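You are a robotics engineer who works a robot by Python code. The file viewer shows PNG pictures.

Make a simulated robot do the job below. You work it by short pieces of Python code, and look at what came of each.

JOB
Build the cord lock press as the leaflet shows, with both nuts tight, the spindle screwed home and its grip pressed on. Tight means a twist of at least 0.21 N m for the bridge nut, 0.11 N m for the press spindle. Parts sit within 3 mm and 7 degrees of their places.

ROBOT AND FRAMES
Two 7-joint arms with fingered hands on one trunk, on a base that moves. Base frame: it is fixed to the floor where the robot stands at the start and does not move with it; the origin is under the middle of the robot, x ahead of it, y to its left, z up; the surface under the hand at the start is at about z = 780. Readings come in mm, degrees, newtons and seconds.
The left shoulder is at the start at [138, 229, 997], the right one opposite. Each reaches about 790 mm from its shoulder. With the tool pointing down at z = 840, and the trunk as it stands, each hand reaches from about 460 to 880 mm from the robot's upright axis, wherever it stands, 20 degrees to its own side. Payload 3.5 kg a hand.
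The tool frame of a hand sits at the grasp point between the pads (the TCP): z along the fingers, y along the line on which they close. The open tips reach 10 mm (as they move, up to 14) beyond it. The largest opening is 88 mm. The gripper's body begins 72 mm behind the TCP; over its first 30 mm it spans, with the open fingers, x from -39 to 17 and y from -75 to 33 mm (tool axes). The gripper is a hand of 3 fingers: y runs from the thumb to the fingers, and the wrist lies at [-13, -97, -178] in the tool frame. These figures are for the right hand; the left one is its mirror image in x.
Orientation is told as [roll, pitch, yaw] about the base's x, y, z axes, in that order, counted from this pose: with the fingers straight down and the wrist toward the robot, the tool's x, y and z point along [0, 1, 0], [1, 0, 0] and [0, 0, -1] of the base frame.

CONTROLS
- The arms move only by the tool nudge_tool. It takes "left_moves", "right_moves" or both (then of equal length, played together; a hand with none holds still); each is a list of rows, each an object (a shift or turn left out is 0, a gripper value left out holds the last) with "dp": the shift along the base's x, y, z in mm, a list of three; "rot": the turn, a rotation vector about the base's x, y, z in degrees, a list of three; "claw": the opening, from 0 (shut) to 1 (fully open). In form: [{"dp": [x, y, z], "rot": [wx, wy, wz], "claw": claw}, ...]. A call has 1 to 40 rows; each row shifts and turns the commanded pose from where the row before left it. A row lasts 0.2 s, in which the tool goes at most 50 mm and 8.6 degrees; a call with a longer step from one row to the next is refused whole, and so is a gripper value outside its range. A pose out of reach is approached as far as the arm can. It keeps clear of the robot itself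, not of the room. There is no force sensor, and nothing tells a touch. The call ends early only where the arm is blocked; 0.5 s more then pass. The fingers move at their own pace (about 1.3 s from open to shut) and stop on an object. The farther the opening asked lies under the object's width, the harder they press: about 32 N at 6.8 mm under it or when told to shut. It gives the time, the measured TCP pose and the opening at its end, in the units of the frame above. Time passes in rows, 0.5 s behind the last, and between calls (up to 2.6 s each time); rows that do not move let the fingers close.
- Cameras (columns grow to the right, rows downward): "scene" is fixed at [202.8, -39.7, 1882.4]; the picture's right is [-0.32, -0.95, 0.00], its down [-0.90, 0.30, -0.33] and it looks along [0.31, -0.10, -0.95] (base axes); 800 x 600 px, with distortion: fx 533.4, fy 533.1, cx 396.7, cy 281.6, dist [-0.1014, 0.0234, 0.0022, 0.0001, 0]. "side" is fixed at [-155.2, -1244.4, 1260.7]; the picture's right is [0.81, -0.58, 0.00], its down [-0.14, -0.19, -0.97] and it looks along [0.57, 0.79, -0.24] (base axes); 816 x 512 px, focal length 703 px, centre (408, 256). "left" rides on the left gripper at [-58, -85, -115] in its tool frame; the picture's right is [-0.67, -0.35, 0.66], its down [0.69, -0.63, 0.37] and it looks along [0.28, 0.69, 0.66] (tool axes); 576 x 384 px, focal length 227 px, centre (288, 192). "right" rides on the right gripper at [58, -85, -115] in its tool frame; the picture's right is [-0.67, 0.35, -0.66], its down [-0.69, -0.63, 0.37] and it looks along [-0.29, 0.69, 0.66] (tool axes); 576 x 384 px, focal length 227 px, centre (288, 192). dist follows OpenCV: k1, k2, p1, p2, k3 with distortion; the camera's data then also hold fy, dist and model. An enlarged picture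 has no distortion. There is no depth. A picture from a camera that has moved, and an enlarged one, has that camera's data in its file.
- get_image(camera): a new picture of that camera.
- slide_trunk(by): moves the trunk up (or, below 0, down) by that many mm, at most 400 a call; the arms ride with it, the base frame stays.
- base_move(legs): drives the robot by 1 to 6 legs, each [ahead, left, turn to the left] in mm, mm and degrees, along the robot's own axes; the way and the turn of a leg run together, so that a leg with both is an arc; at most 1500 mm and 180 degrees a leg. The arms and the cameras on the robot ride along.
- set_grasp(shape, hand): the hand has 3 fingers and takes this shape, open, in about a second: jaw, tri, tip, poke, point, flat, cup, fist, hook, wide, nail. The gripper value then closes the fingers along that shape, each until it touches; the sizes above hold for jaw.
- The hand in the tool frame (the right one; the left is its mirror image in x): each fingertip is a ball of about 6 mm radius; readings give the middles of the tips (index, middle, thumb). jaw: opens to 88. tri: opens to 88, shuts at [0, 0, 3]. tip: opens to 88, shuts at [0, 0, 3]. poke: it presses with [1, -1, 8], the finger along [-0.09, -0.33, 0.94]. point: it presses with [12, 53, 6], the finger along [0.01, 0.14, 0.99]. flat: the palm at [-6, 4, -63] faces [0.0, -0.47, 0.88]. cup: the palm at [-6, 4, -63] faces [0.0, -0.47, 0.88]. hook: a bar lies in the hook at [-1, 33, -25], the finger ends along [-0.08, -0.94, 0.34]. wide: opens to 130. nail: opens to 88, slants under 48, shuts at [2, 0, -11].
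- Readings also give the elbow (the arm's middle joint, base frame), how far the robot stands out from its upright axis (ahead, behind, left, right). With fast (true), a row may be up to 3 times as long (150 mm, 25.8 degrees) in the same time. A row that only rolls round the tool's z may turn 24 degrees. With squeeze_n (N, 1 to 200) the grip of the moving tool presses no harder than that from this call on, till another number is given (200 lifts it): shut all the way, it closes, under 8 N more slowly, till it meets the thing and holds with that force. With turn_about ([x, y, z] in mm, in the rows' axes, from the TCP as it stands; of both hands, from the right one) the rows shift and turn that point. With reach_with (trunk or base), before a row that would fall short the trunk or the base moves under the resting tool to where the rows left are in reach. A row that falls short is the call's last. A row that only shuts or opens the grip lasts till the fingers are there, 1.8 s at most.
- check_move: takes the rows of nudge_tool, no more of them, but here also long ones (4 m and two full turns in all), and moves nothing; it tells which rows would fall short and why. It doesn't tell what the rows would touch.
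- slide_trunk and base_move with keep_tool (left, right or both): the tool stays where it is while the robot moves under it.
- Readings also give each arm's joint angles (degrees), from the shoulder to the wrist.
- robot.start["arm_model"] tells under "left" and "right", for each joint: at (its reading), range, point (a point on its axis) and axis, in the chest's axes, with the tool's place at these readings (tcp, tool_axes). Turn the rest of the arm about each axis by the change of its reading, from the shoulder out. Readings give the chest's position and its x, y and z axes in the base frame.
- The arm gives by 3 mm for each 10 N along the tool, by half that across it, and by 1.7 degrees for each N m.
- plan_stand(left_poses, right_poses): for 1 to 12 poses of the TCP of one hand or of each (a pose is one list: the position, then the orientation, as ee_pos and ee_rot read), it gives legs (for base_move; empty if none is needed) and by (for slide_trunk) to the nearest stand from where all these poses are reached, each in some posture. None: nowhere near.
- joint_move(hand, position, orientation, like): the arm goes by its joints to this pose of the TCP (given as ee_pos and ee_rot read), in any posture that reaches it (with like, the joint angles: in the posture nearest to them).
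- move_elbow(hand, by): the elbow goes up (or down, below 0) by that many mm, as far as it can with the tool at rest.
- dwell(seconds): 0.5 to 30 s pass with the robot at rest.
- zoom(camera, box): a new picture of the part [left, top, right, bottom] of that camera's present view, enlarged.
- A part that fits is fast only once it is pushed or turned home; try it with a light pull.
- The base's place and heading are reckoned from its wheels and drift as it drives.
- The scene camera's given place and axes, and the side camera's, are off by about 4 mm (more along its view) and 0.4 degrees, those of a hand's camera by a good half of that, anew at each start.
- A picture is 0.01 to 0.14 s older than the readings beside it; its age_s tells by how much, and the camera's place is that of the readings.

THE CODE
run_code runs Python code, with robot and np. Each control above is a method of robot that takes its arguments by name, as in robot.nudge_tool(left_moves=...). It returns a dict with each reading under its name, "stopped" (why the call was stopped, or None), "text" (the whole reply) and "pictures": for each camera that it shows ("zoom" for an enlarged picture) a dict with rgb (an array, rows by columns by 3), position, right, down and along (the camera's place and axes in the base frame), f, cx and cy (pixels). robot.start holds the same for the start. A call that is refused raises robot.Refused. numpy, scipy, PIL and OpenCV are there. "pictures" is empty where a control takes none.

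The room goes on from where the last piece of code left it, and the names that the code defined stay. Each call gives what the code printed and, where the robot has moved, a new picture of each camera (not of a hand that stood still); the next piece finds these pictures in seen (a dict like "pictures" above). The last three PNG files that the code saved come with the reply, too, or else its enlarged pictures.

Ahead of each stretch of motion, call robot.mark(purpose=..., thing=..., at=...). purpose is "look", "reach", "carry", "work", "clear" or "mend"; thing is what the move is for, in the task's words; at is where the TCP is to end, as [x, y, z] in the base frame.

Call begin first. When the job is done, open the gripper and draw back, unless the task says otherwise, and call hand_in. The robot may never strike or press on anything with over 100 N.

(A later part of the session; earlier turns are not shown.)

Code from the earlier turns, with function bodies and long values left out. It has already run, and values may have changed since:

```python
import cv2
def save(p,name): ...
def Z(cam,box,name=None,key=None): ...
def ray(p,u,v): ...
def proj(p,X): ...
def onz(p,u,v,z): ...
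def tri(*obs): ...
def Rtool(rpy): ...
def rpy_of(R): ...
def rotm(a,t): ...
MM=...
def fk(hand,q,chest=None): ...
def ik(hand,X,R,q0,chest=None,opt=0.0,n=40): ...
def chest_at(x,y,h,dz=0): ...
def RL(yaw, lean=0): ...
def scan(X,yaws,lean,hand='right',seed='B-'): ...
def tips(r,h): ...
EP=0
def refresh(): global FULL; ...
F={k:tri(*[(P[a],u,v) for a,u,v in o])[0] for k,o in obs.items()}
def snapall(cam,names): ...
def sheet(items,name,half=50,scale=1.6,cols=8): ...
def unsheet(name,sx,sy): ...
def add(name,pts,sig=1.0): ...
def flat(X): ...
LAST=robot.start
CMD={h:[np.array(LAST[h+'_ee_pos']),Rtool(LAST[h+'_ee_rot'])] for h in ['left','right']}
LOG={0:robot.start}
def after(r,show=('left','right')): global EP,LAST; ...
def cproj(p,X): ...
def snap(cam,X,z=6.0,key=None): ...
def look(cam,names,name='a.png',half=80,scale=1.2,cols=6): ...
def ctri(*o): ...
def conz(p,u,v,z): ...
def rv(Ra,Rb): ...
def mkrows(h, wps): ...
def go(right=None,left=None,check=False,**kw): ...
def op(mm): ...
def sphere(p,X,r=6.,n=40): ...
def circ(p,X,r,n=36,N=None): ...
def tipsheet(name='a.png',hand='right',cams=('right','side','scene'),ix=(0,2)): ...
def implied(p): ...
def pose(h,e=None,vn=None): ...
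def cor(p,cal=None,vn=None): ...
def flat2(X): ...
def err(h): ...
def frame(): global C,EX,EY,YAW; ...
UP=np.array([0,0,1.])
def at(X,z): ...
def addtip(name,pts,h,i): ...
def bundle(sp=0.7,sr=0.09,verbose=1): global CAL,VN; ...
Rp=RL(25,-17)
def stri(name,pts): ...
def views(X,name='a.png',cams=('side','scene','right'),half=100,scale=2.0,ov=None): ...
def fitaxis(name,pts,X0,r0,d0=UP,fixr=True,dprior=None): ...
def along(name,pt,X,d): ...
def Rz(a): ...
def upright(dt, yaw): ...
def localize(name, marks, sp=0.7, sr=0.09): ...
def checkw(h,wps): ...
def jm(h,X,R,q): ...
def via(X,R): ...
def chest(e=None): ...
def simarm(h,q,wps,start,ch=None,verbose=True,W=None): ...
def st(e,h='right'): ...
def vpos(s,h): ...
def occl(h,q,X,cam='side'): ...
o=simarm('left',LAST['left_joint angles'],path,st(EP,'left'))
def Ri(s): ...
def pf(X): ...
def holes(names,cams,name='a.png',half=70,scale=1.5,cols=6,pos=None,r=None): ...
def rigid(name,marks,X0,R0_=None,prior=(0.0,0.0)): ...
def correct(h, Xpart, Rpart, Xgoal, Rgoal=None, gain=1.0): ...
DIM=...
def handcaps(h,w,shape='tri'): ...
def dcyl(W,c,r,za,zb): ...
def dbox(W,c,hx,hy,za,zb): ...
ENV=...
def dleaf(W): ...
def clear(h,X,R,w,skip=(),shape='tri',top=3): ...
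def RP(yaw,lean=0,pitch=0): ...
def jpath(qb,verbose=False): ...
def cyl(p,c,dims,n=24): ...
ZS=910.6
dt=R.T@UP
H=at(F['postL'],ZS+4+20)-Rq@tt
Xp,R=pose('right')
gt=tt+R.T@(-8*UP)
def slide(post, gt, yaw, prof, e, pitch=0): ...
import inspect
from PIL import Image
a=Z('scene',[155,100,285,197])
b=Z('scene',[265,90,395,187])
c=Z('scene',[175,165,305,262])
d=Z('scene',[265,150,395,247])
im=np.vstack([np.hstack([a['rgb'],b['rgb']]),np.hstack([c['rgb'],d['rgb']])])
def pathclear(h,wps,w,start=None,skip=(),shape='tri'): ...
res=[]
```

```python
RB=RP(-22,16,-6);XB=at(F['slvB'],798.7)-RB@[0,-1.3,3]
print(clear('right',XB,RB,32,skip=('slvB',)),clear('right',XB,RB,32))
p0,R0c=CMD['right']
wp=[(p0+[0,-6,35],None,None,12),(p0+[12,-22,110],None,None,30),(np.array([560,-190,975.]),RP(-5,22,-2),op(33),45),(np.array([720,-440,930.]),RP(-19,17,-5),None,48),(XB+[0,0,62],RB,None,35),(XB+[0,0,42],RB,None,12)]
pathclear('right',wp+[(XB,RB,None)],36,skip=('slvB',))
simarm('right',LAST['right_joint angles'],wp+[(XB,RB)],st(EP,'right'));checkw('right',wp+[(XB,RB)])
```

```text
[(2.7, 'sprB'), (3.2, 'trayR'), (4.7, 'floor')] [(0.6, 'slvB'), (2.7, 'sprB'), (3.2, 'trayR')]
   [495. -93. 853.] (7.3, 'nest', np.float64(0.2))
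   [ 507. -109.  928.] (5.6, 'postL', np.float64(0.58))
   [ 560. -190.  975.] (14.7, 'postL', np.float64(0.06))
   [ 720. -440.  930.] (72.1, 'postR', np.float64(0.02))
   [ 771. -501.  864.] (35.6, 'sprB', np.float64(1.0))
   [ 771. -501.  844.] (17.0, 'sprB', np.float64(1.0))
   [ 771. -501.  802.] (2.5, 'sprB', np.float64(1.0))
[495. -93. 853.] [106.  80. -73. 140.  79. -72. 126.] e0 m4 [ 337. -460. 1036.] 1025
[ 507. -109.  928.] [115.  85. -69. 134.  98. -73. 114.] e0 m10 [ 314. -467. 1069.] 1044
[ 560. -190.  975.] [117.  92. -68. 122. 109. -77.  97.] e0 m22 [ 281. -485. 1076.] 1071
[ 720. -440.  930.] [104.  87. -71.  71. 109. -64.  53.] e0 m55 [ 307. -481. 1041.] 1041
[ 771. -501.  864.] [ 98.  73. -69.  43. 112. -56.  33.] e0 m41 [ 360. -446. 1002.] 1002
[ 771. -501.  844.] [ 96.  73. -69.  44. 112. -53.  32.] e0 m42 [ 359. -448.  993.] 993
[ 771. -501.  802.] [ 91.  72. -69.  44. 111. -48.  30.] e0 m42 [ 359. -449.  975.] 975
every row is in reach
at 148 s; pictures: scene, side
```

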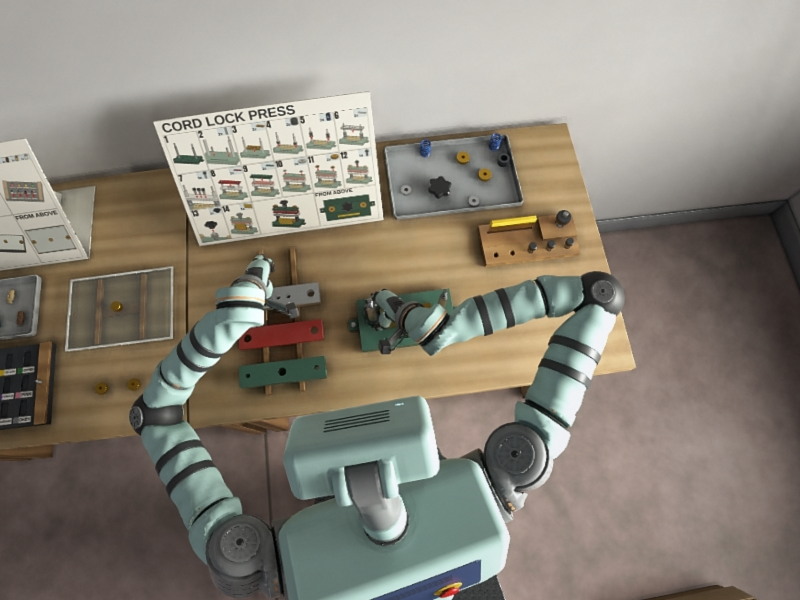

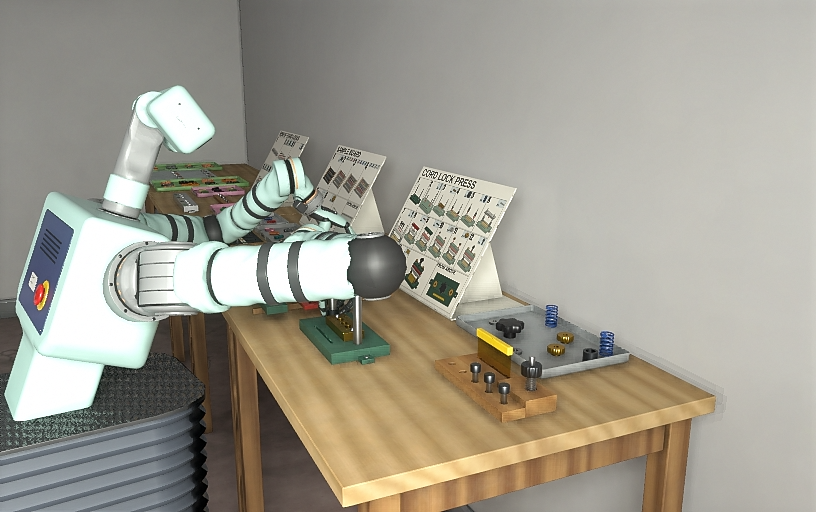

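```python
wp=[(p0+[0,-6,35],None,None,14),(p0+[0,-34,105],None,None,30),(np.array([535,-175,972.]),RP(-3,23,-1),None,45),(np.array([720,-440,930.]),RP(-19,17,-5),op(33),48),(XB+[0,0,62],RB,None,35),(XB+[0,0,30],RB,None,12),(None,None,None,5)]
pathclear('right',wp,38,skip=('slvB',))
robot.mark(purpose='clear',thing='first spacer sleeve',at=[float(a) for a in wp[1][0]])
go(right=[(None,None,op(38),4)]+wp[:2]) if False else None
r=go(right=[(p0+[0,0,-1.5],None,None,1.5),(None,None,op(38),4)])
views(at(F['postL'],812),'a.png',('side','scene','right'),half=130,scale=2,ov=lambda p:cyl(p,at(F['postL'],820.8),DIM['slv']))
```

```text
[495. -93. 853.] (7.3, 'nest', np.float64(0.2))
   [ 495. -121.  923.] (9.4, 'postL', np.float64(0.08))
   [ 535. -175.  972.] (29.3, 'postL', np.float64(0.08))
   [ 720. -440.  930.] (58.1, 'postR', np.float64(0.06))
   [ 771. -501.  864.] (35.6, 'sprB', np.float64(1.0))
   [ 771. -501.  832.] (7.8, 'sprB', np.float64(1.0))
   [ 771. -501.  832.] (7.8, 'sprB', np.float64(1.0))
EP 55 t 149.2 stopped None
right [495.  -85.8 817.2] [25.9 -0.1  0. ] err [-0.43  0.78  0.81] [-0.1 -0.1 -0. ] w 35.9 
   tips [[7.9, 24.7, 4.1], [-8.1, 23.6, 3.1], [-0.3, -25.2, 2.2]] q [100.3, 76.5, -74.9, 140.2, 70.2, -72.1, 129.2]
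at 149 s; pictures: scene, right, side, a.png
```

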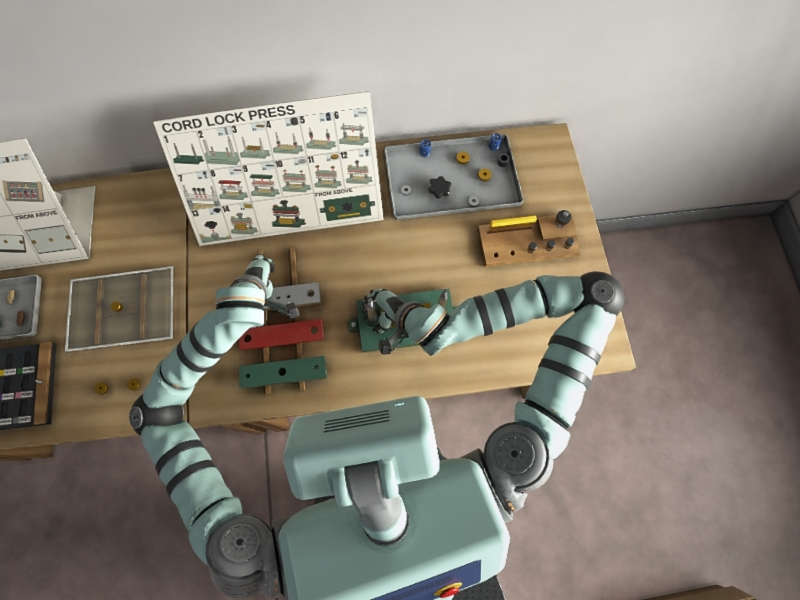

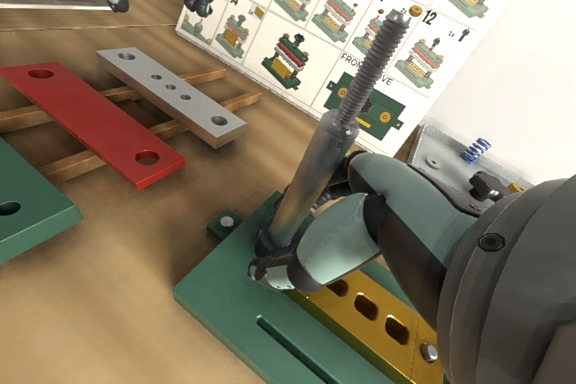

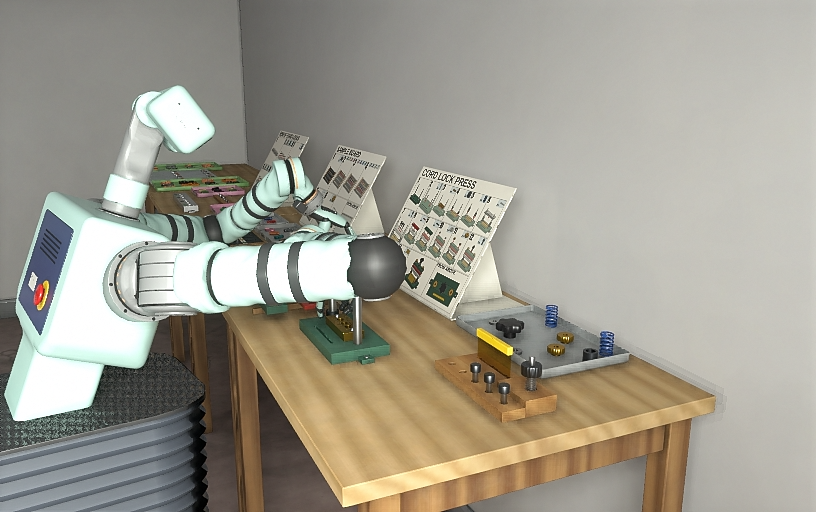

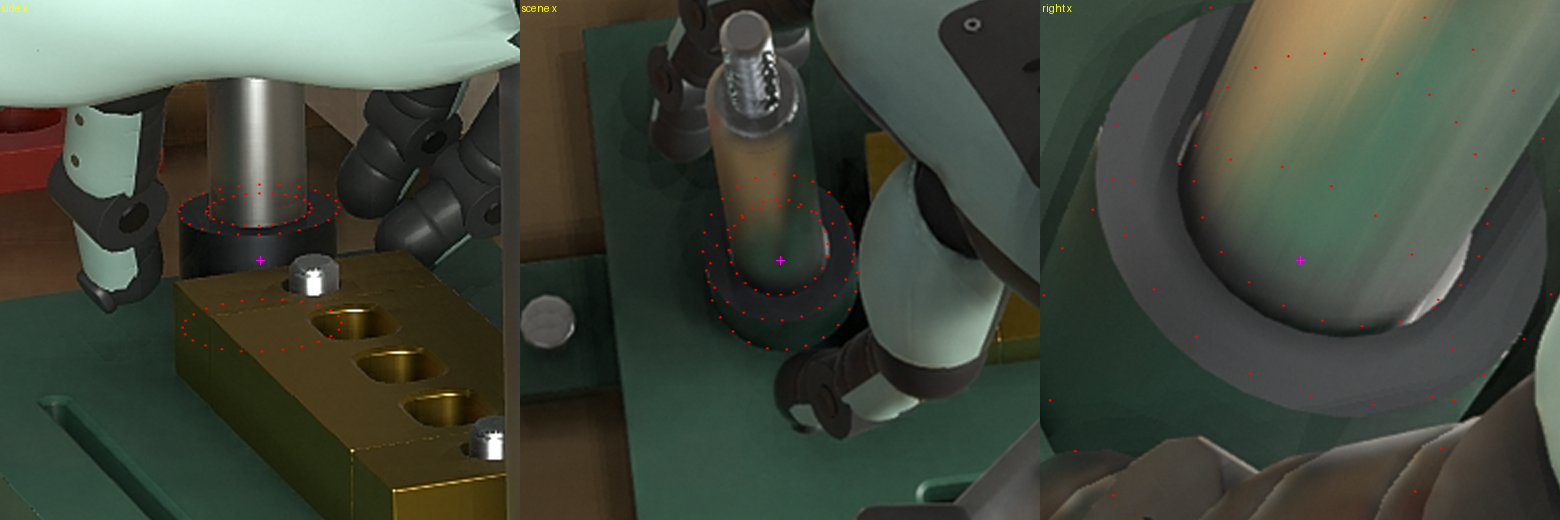

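```python
robot.mark(purpose='reach',thing='second spacer sleeve',at=[float(a) for a in XB])
r=go(right=wp)
views(F['slvB'],'a.png',('side','scene','right'),half=200,scale=1.3,ov=lambda p:cyl(p,F['slvB'],DIM['slv'])+[sphere(p,t) for t in tips(LAST,'right')])
```

```text
EP 56 t 154.5 stopped None
right [ 771.  -499.6  832.7] [ 16.1  -5.9 -22.1] err [0.06 0.92 1.  ] [ 0.13  0.06 -0.09] w 34.0 
   tips [[7.2, 23.5, 4.6], [-7.7, 22.3, 2.8], [0.0, -23.3, 2.2]] q [93.7, 72.7, -67.5, 44.1, 110.0, -52.3, 32.4]
at 155 s; pictures: scene, right, side, a.png
```

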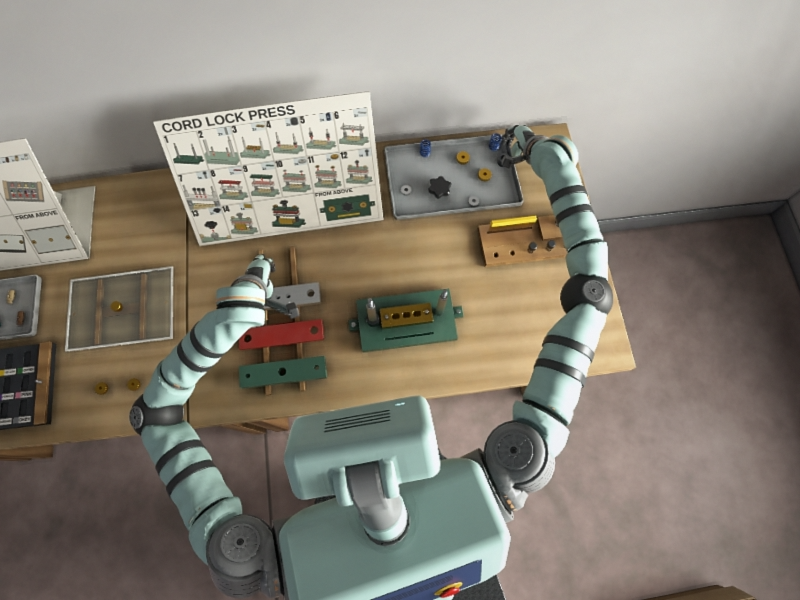

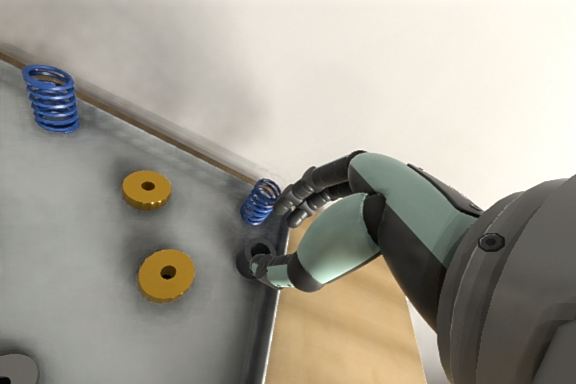

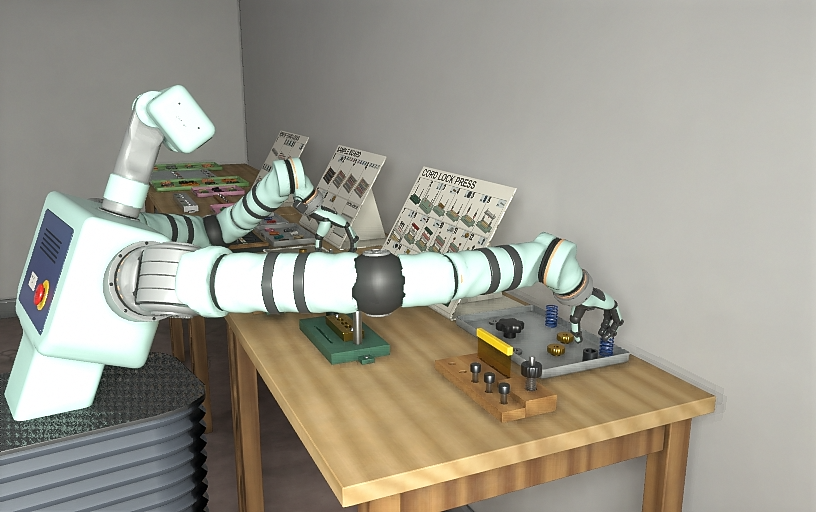

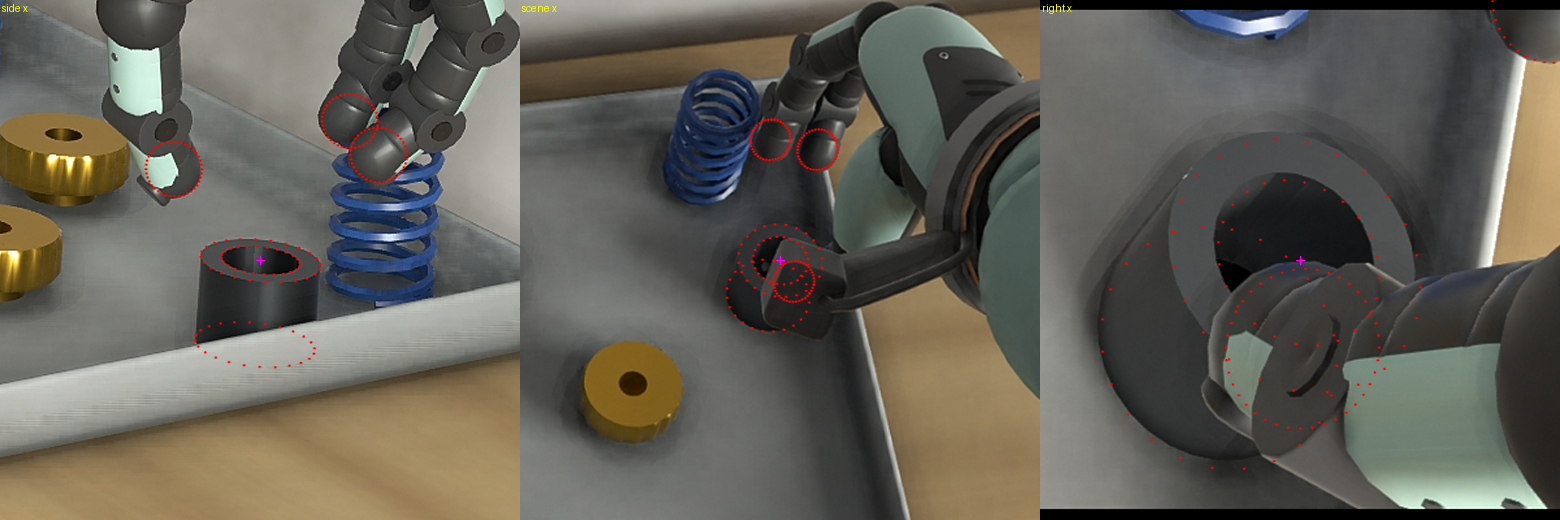

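```python
e=err('right');G=XB-e*0.7-RB@[0,0.5,0]
r=go(right=[(G+[0,0,10],RB,None,10),(G,RB,None,4),(None,None,None,4)])
print(clear('right',*pose('right'),33))
r=go(right=[(None,None,0.0,4)],squeeze_n=8)
views(F['slvB'],'a.png',('side','scene','right'),half=200,scale=1.3,ov=lambda p:cyl(p,F['slvB'],DIM['slv'])+[sphere(p,t) for t in tips(LAST,'right')])
print(tips(LAST,'right')-F['slvB'])
```

```text
EP 57 t 156.0 stopped None
right [ 770.  -501.6  801. ] [ 16.1  -5.9 -22.1] err [-0.44 -0.62  0.05] [ 0.13  0.06 -0.09] w 34.0 
   tips [[7.2, 23.5, 4.6], [-7.7, 22.3, 2.8], [0.0, -23.3, 2.2]] q [90.0, 71.8, -66.9, 44.5, 109.1, -48.3, 31.2]
[(1.6, 'slvB'), (1.7, 'trayR'), (3.9, 'sprB')]
EP 58 t 157.1 stopped None
right [ 769.9 -501.7  801.1] [ 16.1  -5.9 -22.1] err [-0.54 -0.72  0.15] [ 0.13  0.06 -0.09] w 19.6 
   tips [[8.2, 13.9, 3.2], [-7.7, 14.2, 2.7], [-0.3, -17.1, 1.8]] q [90.0, 71.8, -66.9, 44.4, 109.2, -48.4, 31.2]
[[ 15.75    0.574  -3.157]
 [ 10.601 -13.973  -7.034]
 [-15.942   4.21   -7.351]]
at 157 s; pictures: scene, right, side, a.png
```

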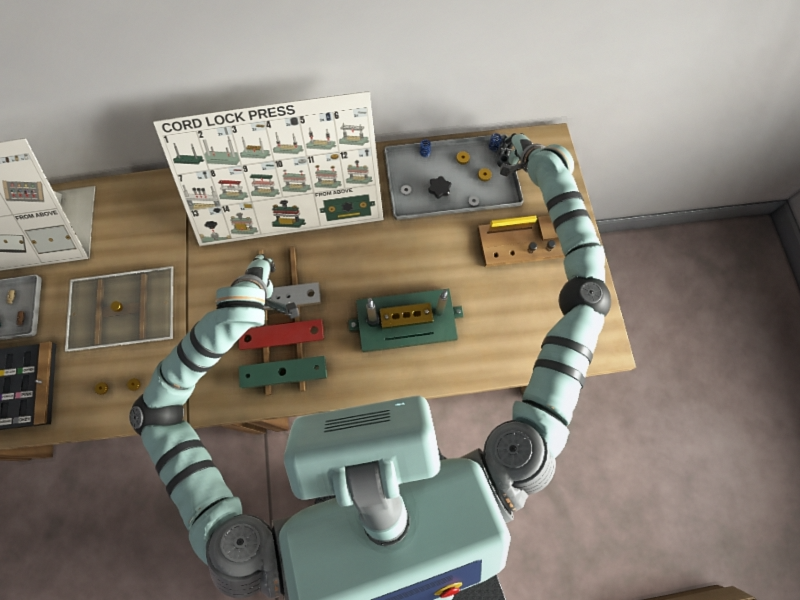

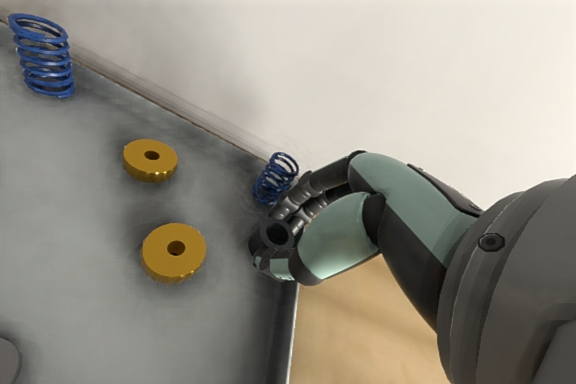

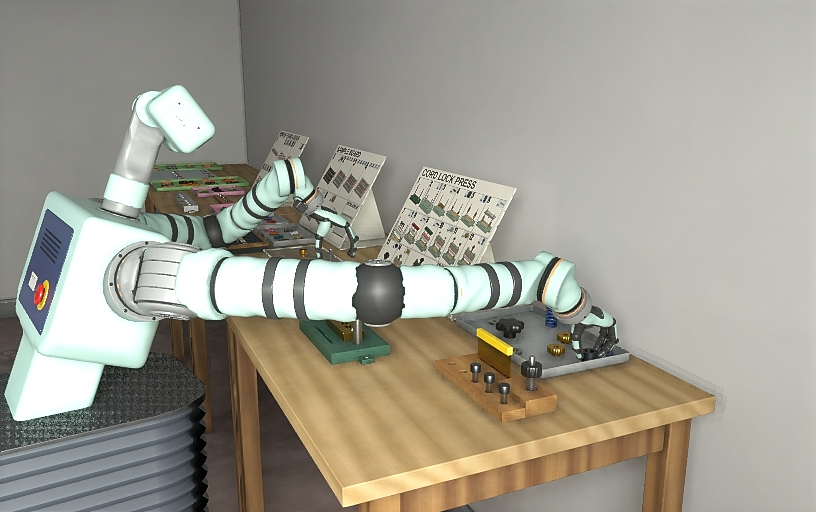

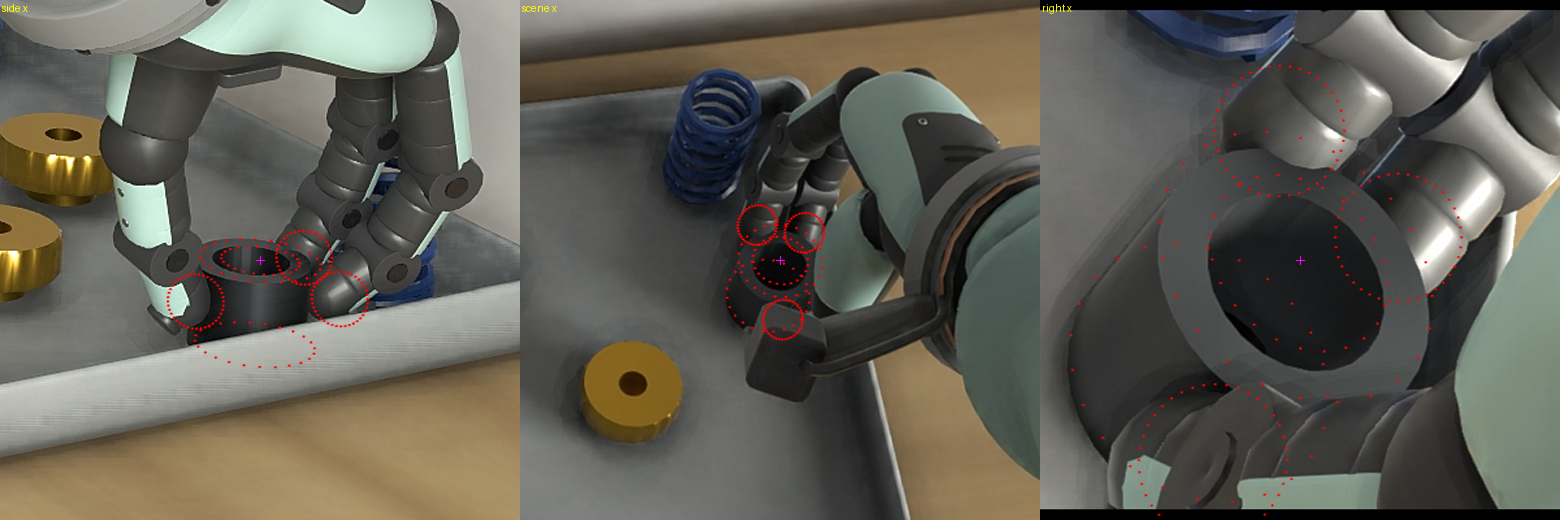

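```python
Xt=stri('a.png',[(254,260),(1295,282)]);print(Xt-F['slvB'])
Xp,Rp=pose('right');gt=Rp.T@(Xt-[0,0,6]-Xp);dt=Rp.T@UP;print(gt,dt)
Ru=upright(dt,8);print(rpy_of(Ru))
H=at(F['postR'],ZS+4+14)-Ru@gt
p0=CMD['right'][0]
wp=[(p0+[0,0,12],None,None,6),(p0+[-3,0,50],None,None,20),(np.array([700,-440,930.]),upright(dt,-16),None,40),(H+[45,-40,62],upright(dt,5),None,45),(H+[0,0,48],Ru,None,22),(H+[0,0,36],Ru,None,8),(H,Ru,None,9),(None,None,None,4)]
pathclear('right',wp,20,skip=('slvB',))
o=simarm('right',LAST['right_joint angles'],wp[:-1],st(EP,'right'));checkw('right',wp);print(occl('right',o[-1][0],at(F['postR'],920)))
```

```text
Traceback (most recent call last):
  File "code117", line 1, in <module>
    Xt=stri('a.png',[(254,260),(1295,282)]);print(Xt-F['slvB'])
                                                  ~~^~~~~~~~~~
ValueError: setting an array element with a sequence. The requested array has an inhomogeneous shape after 1 dimensions. The detected shape was (2,) + inhomogeneous part.
at 157 s; pictures: none, as the robot has not moved
```

```python
Xt,rs_=stri('a.png',[(254,260),(1295,282)]);print(Xt-F['slvB'],rs_)
Xp,Rp=pose('right');gt=Rp.T@(Xt-[0,0,6]-Xp);dt=Rp.T@UP;print(gt,dt)
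Ru=upright(dt,8);print(rpy_of(Ru))
H=at(F['postR'],ZS+4+14)-Ru@gt
p0=CMD['right'][0]
wp=[(p0+[0,0,12],None,None,6),(p0+[-3,0,50],None,None,20),(np.array([700,-440,930.]),upright(dt,-16),None,40),(H+[45,-40,62],upright(dt,5),None,45),(H+[0,0,48],Ru,None,22),(H+[0,0,36],Ru,None,8),(H,Ru,None,9),(None,None,None,4)]
pathclear('right',wp,20,skip=('slvB',))
o=simarm('right',LAST['right_joint angles'],wp[:-1],st(EP,'right'));checkw('right',wp);print(occl('right',o[-1][0],at(F['postR'],920)))
```

```text
[-2.076  0.321  0.155] [0.32, 0.32]
[ 1.258 -2.71   2.222] [ 0.276  0.103 -0.956]
[16.1 -5.9  8. ]
   [ 770. -501.  813.] (5.8, 'trayR', np.float64(0.5))
   [ 767. -501.  851.] (9.8, 'sprB', np.float64(0.17))
   [ 700. -440.  930.] (32.5, 'sprB', np.float64(0.05))
   [ 514. -266.  993.] (58.4, 'postR', np.float64(1.0))
   [ 469. -226.  979.] (23.9, 'postR', np.float64(1.0))
   [ 469. -226.  967.] (12.8, 'postR', np.float64(1.0))
   [ 469. -226.  931.] (2.1, 'postR', np.float64(1.0))
   [ 469. -226.  931.] (2.1, 'postR', np.float64(1.0))
[ 770. -501.  813.] [ 91.  72. -67.  44. 110. -50.  32.] e0 m42 [ 359. -450.  980.] 980
[ 767. -501.  851.] [ 95.  74. -67.  45. 110. -55.  34.] e0 m43 [ 356. -452.  998.] 989
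[ 700. -440.  930.] [100.  91. -67.  77. 109. -63.  51.] e0 m55 [ 289. -493. 1043.] 1005
[ 514. -266.  993.] [109. 109. -59. 124. 121. -72.  68.] e0 m20 [ 194. -516. 1078.] 1046
[ 469. -226.  979.] [111. 111. -57. 136. 120. -70.  76.] e0 m8 [ 183. -517. 1079.] 1078
[ 469. -226.  967.] [109. 112. -58. 137. 117. -68.  76.] e0 m7 [ 180. -518. 1079.] 1079
[ 469. -226.  931.] [105. 113. -62. 141. 108. -61.  76.] e0 m3 [ 175. -519. 1077.] 1077
every row is in reach
103.0
at 157 s; pictures: scene, side
```

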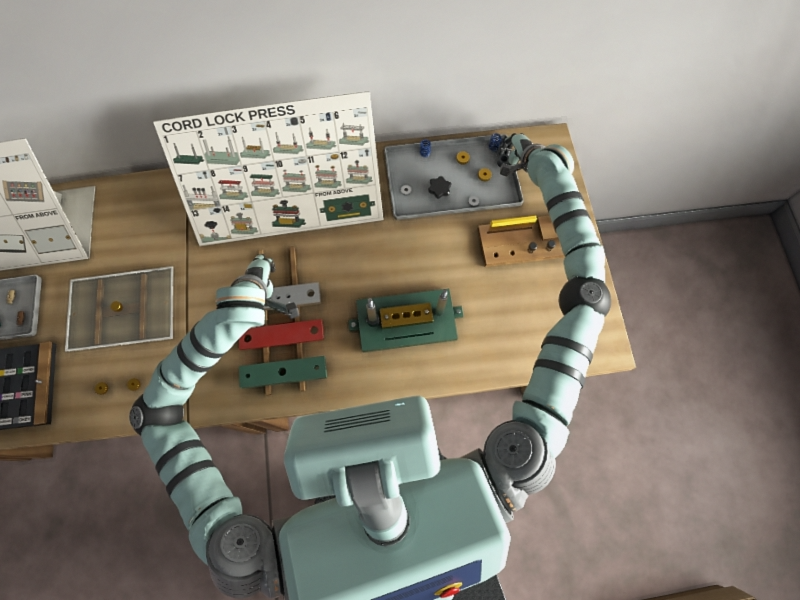

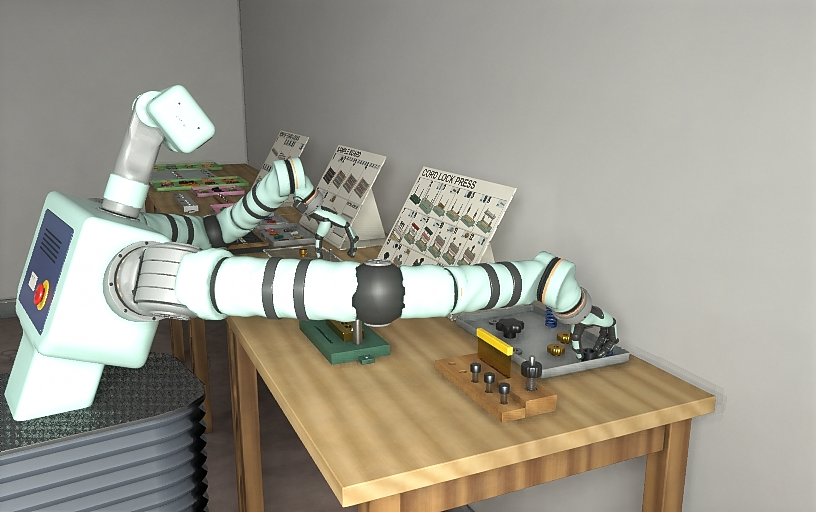

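```python
prof=[(922,16,3),(912,16,4),(900,20,6),(885,25,8),(830,25,14),(817,25,5)]
for yaw in (15,25,35):
    Ru=upright(dt,yaw);H=at(F['postR'],ZS+4+14)-Ru@gt
    w2=[(np.array([700,-440,930.]),upright(dt,-12)),(H+[0,0,48],Ru),(H,Ru)]+slide('postR',gt,yaw,prof,np.zeros(3),-6)
    print(yaw);o=simarm('right',LAST['right_joint angles'],w2,st(EP,'right'));print(occl('right',o[2][0],at(F['postR'],920)))
    pathclear('right',[(w[0],w[1]) for w in w2[3:]],26,start=w2[2][:2],skip=('slvB',))
```

```text
15
[ 700. -440.  930.] [ 99.  90. -65.  74. 113. -64.  44.] e0 m51 [ 291. -493. 1040.] 983
[ 469. -225.  979.] [107. 112. -55. 133. 125. -66.  63.] e0 m11 [ 180. -517. 1079.] 1043
[ 469. -225.  931.] [102. 114. -60. 138. 114. -56.  62.] e0 m6 [ 173. -519. 1077.] 1077
[ 469. -225.  924.] [101. 114. -61. 139. 113. -55.  62.] e0 m5 [ 172. -519. 1077.] 1077
[ 469. -225.  914.] [100. 114. -62. 140. 110. -53.  63.] e0 m4 [ 172. -519. 1076.] 1076
[ 469. -226.  902.] [ 98. 115. -65. 139. 110. -45.  58.] e0 m5 [ 166. -520. 1076.] 1076
[ 469. -226.  887.] [ 96. 116. -69. 139. 111. -37.  51.] e0 m5 [ 162. -520. 1075.] 1075
[ 469. -226.  832.] [ 89. 114. -74. 140.  92. -28.  57.] e0 m4 [ 176. -522. 1067.] 1067
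[ 469. -226.  819.] [ 87. 113. -75. 140.  87. -26.  59.] e0 m4 [ 181. -522. 1064.] 1064
103.0
   [ 469. -225.  924.] (4.8, 'postR', np.float64(1.0))
   [ 469. -225.  914.] (1.1, 'postR', np.float64(1.0))
   [ 469. -226.  902.] (1.1, 'postR', np.float64(1.0))
   [ 469. -226.  887.] (1.1, 'postR', np.float64(1.0))
   [ 469. -226.  832.] (1.1, 'postR', np.float64(1.0))
   [ 469. -226.  819.] (-1.6, 'nest', np.float64(1.0))
25
[ 700. -440.  930.] [ 99.  90. -65.  74. 113. -64.  44.] e0 m51 [ 291. -493. 1040.] 983
[ 470. -225.  979.] [105. 111. -56. 129. 134. -64.  46.] e0 m15 [ 183. -517. 1078.] 1043
[ 470. -225.  931.] [100. 113. -60. 134. 125. -53.  43.] e0 m10 [ 176. -519. 1076.] 1076
[ 470. -225.  924.] [ 99. 113. -61. 134. 124. -52.  42.] e0 m10 [ 175. -519. 1076.] 1076
[ 470. -225.  914.] [ 98. 114. -62. 135. 122. -50.  42.] e0 m9 [ 175. -519. 1075.] 1075
[ 470. -225.  902.] [ 96. 114. -65. 135. 124. -45.  36.] e0 m9 [ 173. -520. 1074.] 1074
[ 470. -225.  887.] [ 94. 114. -69. 133. 130. -39.  27.] e0 m11 [ 172. -520. 1072.] 1072
[ 470. -225.  832.] [ 88. 112. -74. 135. 118. -29.  25.] e0 m9 [ 185. -522. 1063.] 1063
[ 470. -225.  819.] [ 87. 111. -75. 135. 115. -26.  25.] e0 m9 [ 190. -522. 1060.] 1060
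97.0
   [ 470. -225.  924.] (4.8, 'postR', np.float64(1.0))
   [ 470. -225.  914.] (1.1, 'postR', np.float64(1.0))
   [ 470. -225.  902.] (1.1, 'postR', np.float64(1.0))
   [ 470. -225.  887.] (1.1, 'postR', np.float64(1.0))
   [ 470. -225.  832.] (1.1, 'postR', np.float64(1.0))
   [ 470. -225.  819.] (-2.3, 'nest', np.float64(1.0))
35
[ 700. -440.  930.] [ 99.  90. -65.  74. 113. -64.  44.] e0 m51 [ 291. -493. 1040.] 983
[ 470. -224.  979.] [103. 110. -55. 124. 143. -65.  31.] e0 m20 [ 193. -517. 1076.] 1042
[ 470. -224.  931.] [ 98. 111. -60. 129. 137. -55.  25.] e0 m15 [ 186. -519. 1073.] 1073
[ 470. -224.  924.] [ 97. 112. -60. 130. 136. -53.  24.] e0 m14 [ 185. -519. 1073.] 1073
[ 470. -224.  914.] [ 96. 112. -61. 131. 134. -51.  24.] e0 m13 [ 185. -519. 1072.] 1072
[ 470. -224.  902.] [ 94. 112. -64. 129. 138. -48.  18.] e0 m15 [ 185. -520. 1070.] 1070
[ 470. -225.  887.] [ 92. 111. -67. 128. 144. -45.  10.] e0 m16 [ 188. -520. 1067.] 1067
[ 470. -225.  832.] [ 87. 109. -72. 129. 138. -35.   3.] e0 m15 [ 199. -521. 1057.] 1057
[ 470. -225.  819.] [ 85. 108. -73. 129. 137. -33.   1.] e0 m15 [ 203. -522. 1053.] 1053
88.0
   [ 470. -224.  924.] (4.8, 'postR', np.float64(1.0))
   [ 470. -224.  914.] (1.1, 'postR', np.float64(1.0))
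   [ 470. -224.  902.] (1.1, 'postR', np.float64(1.0))
   [ 470. -225.  887.] (1.1, 'postR', np.float64(1.0))
   [ 470. -225.  832.] (1.1, 'postR', np.float64(1.0))
   [ 470. -225.  819.] (-2.3, 'nest', np.float64(1.0))
at 157 s; pictures: none, as the robot has not moved
```

```python
Ru=upright(dt,15);H=at(F['postR'],ZS+4+14)-Ru@gt
wp=[(p0+[0,0,12],None,None,6),(p0+[-3,0,50],None,None,20),(np.array([700,-440,930.]),upright(dt,-12),None,40),(H+[45,-40,62],upright(dt,11),None,45),(H+[0,0,48],Ru,None,22),(H+[0,0,38],Ru,None,6),(H,Ru,None,9),(None,None,None,4)]
robot.mark(purpose='carry',thing='second spacer sleeve',at=[float(a) for a in at(F['postR'],823)])
r=go(right=wp)
Xp,Rp=pose('right');Xs=Xp+Rp@(gt+6*dt);print(Xs-F['postR'])
views(at(F['postR'],926),'a.png',('side','scene','right'),half=200,scale=1.3,ov=lambda p:cyl(p,at(F['postR'],Xs[2]),DIM['slv'])+[circ(p,at(F['postR'],ZS),8),circ(p,at(F['postR'],944.6),4)])
```

```text
EP 59 t 163.1 stopped None
right [ 469.3 -226.4  931.3] [15.8 -5.7 14.8] err [-0.1  -0.98  0.64] [-0.34  0.12 -0.23] w 17.6 
   tips [[7.0, 14.1, 3.3], [-8.3, 14.0, 2.1], [0.4, -16.5, 2.3]] q [98.6, 114.1, -57.4, 138.1, 113.7, -55.3, 62.2]
[-0.091 -0.95  -9.143]
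at 163 s; pictures: scene, right, side, a.png
```

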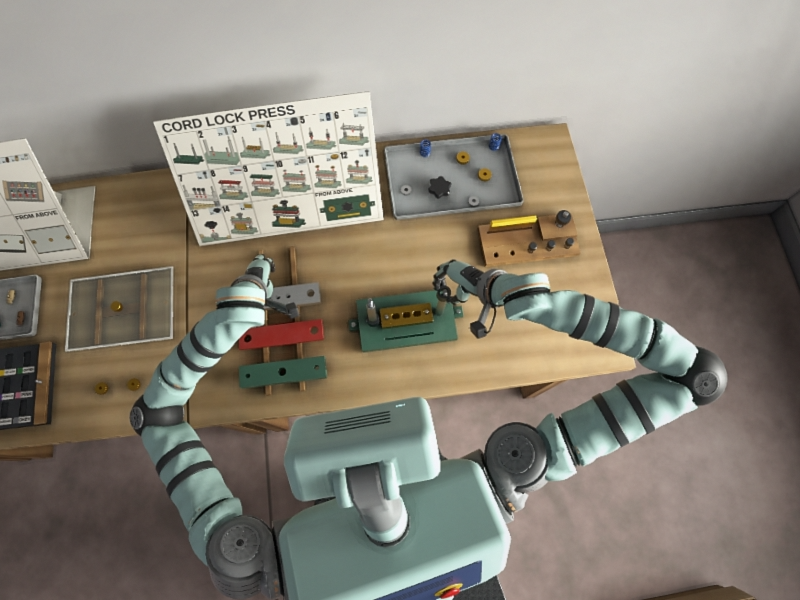

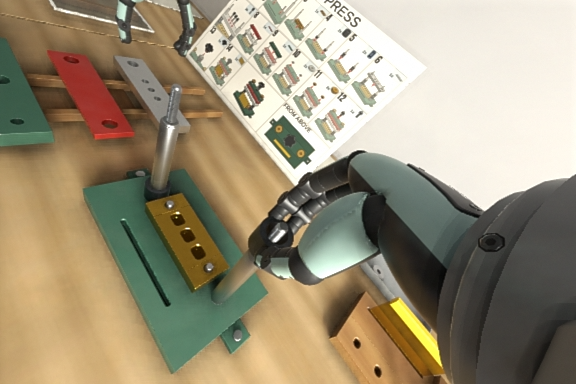

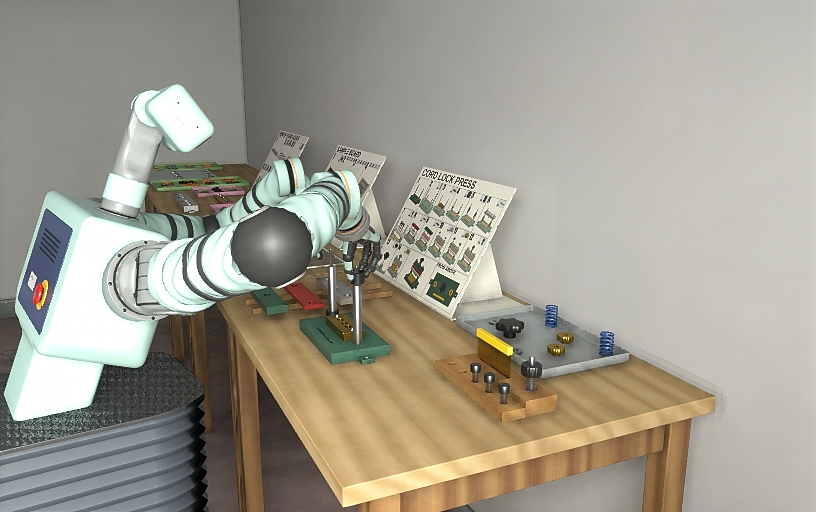

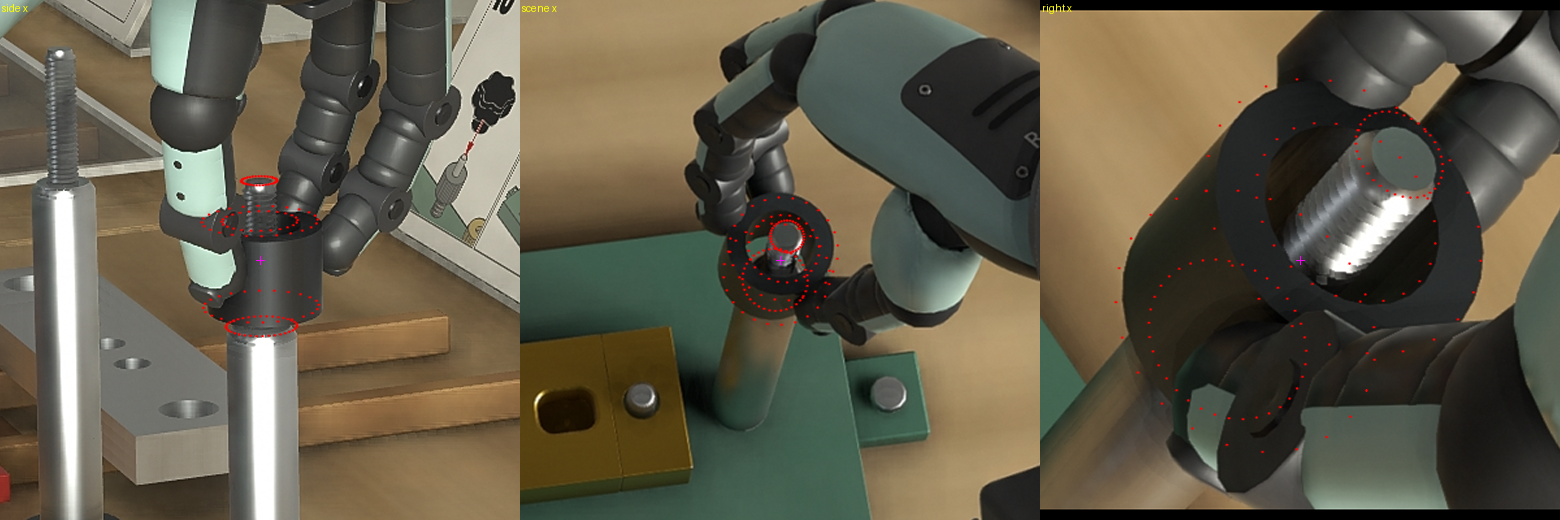

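```python
prof=[(921,16,2.5),(912,16,4.5),(900,20,6),(885,25,8),(833,25,13),(822,25,5.5)]
wp=slide('postR',gt,15,prof,np.array([0.7,0,0.6]),-6)+[(None,None,None,4)]
r=go(right=wp)
print(clear('right',*pose('right'),26,skip=('slvB',)))
views(at(F['postR'],820),'a.png',('side','scene','right'),half=200,scale=1.3,ov=lambda p:cyl(p,at(F['postR'],828),DIM['slv']))
```

```text
EP 60 t 166.9 stopped None
right [ 468.4 -225.6  824.2] [24.9 -5.9 14.6] err [-0.61  0.05  0.86] [-0.12  0.07 -0.41] w 18.5 
   tips [[8.4, 14.9, 2.6], [-8.3, 14.0, 2.1], [1.2, -18.2, 2.0]] q [82.8, 113.0, -70.3, 140.1, 87.3, -25.9, 59.4]
[(2.1, 'postR'), (3.5, 'nest'), (11.7, 'base')]
at 167 s; pictures: scene, right, side, a.png
```

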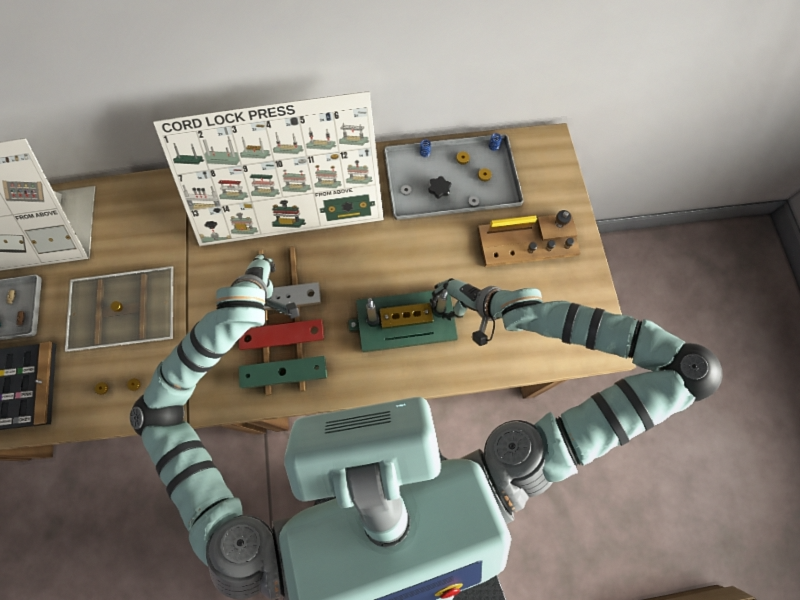

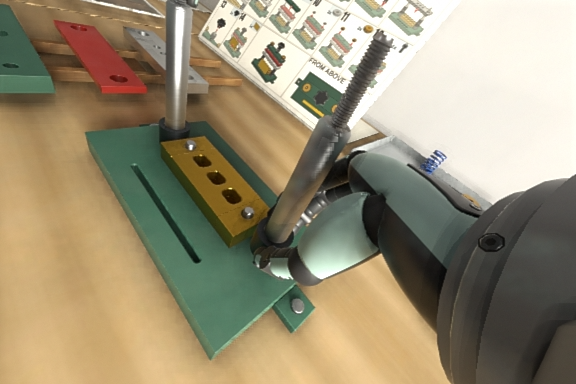

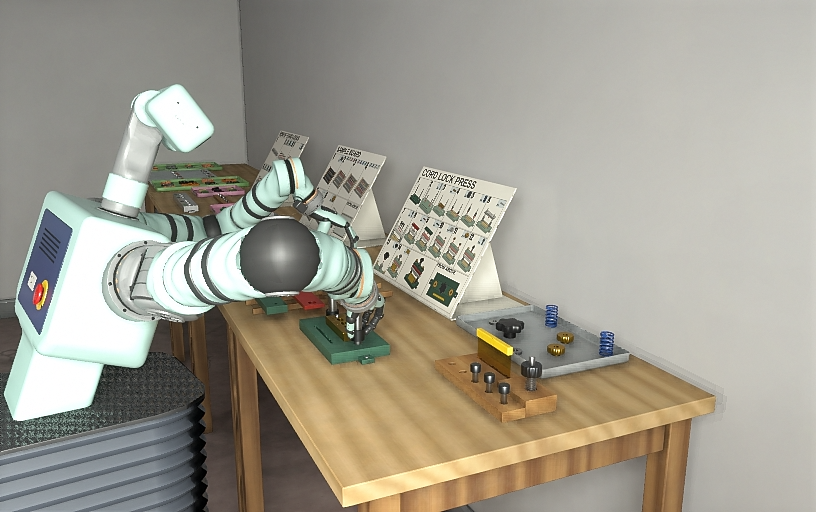

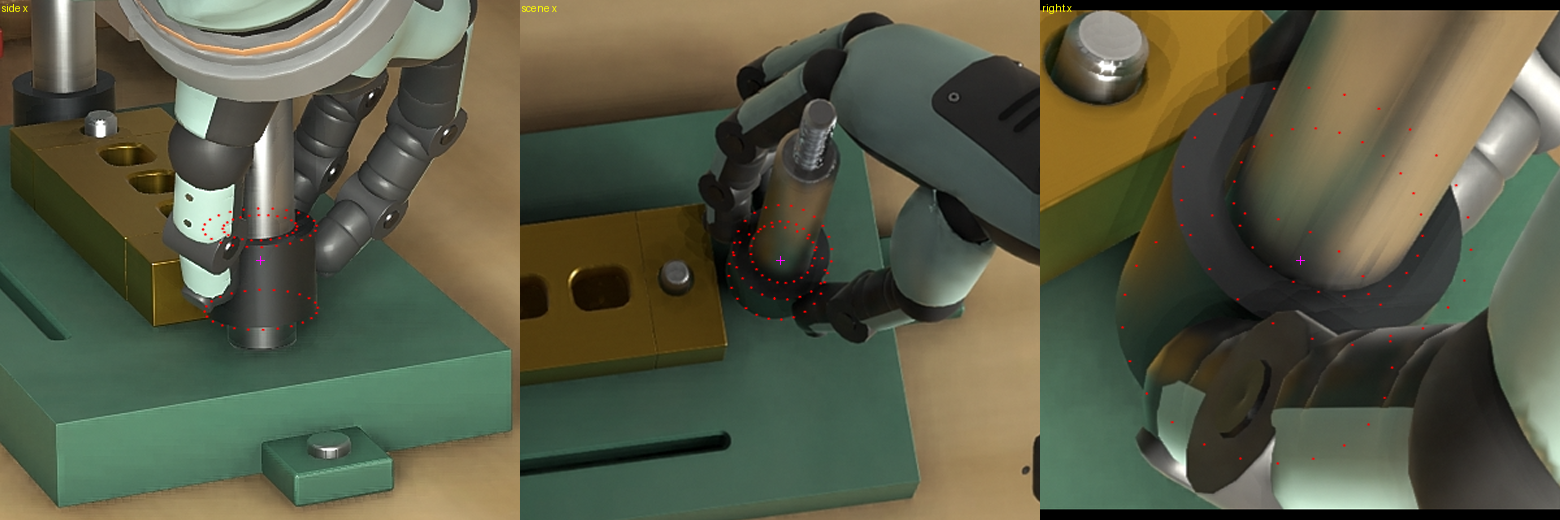

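```python
ENV.pop('slvB',None)
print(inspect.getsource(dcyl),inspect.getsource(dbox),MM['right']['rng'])
qB=LOG[58]['right_joint angles']
for n in ('sprB','sprA'):
    res=[]
    for yaw in range(-70,0,10):
      for lean in (12,16,20,24,28):
        for pitch in (-9,-6,-3,0):
            R=RP(yaw,lean,pitch);X=at(F[n],814)-R@[0,-1.8,3]
            q,e,mg,el=ik('right',X+[0,0,25],R,qB,chest())
            if e<1 and q[3]>18: res.append((round(float(np.degrees(np.arccos(-R[2,2]))),1),yaw,lean,pitch,q.round(),clear('right',X,R,34,skip=(n,))[0]))
    res.sort(key=lambda a:a[0]);print(n)
    for a in res[:14]: print(a)
```

```text
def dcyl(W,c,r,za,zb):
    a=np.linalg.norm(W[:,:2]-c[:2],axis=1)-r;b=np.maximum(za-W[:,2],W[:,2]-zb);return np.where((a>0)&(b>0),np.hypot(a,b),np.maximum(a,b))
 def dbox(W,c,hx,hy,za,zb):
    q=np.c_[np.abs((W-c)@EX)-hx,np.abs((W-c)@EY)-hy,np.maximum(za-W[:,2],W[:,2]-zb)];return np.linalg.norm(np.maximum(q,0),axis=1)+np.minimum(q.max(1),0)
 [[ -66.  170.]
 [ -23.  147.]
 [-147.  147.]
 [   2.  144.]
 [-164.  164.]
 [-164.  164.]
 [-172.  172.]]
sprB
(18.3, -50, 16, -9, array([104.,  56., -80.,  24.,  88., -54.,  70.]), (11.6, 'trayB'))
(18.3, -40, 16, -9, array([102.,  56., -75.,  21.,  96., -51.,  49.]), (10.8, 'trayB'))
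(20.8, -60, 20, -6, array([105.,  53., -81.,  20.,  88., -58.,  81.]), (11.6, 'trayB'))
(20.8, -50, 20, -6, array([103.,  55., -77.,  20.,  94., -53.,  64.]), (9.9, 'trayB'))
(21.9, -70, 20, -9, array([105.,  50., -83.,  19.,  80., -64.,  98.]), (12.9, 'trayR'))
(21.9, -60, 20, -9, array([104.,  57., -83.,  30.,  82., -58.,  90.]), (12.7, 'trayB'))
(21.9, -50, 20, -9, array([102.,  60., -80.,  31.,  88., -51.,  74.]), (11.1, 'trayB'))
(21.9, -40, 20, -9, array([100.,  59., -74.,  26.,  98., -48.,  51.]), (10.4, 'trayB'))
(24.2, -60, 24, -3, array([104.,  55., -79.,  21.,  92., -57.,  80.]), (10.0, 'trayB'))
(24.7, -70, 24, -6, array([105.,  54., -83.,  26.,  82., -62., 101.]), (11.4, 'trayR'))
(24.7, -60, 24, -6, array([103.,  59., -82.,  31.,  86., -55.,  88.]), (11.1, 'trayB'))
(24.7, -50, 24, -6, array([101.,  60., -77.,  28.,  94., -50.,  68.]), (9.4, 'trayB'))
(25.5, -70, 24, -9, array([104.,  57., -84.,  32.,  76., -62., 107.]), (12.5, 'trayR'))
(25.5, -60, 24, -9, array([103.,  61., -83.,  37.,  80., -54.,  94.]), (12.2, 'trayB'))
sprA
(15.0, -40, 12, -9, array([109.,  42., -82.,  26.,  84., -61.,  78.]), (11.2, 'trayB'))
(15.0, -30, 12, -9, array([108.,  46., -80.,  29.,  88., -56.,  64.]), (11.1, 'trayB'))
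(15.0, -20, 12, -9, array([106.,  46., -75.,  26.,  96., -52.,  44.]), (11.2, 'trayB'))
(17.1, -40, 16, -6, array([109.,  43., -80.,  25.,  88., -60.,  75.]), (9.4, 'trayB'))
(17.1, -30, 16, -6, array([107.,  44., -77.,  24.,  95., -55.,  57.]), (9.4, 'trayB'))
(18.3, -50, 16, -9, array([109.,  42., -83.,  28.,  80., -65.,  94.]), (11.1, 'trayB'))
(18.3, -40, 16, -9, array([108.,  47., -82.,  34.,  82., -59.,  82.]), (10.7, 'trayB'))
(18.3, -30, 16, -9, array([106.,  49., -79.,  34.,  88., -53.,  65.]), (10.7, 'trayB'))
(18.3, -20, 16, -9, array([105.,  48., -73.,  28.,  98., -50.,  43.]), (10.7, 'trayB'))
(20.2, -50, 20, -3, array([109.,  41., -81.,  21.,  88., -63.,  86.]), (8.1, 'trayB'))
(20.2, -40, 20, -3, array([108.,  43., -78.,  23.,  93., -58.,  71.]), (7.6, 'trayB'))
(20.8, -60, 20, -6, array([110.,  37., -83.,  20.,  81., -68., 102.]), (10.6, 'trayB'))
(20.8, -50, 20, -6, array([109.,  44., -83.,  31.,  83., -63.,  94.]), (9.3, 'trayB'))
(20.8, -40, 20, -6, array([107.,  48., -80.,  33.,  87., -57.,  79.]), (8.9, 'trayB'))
at 167 s; pictures: none, as the robot has not moved
```

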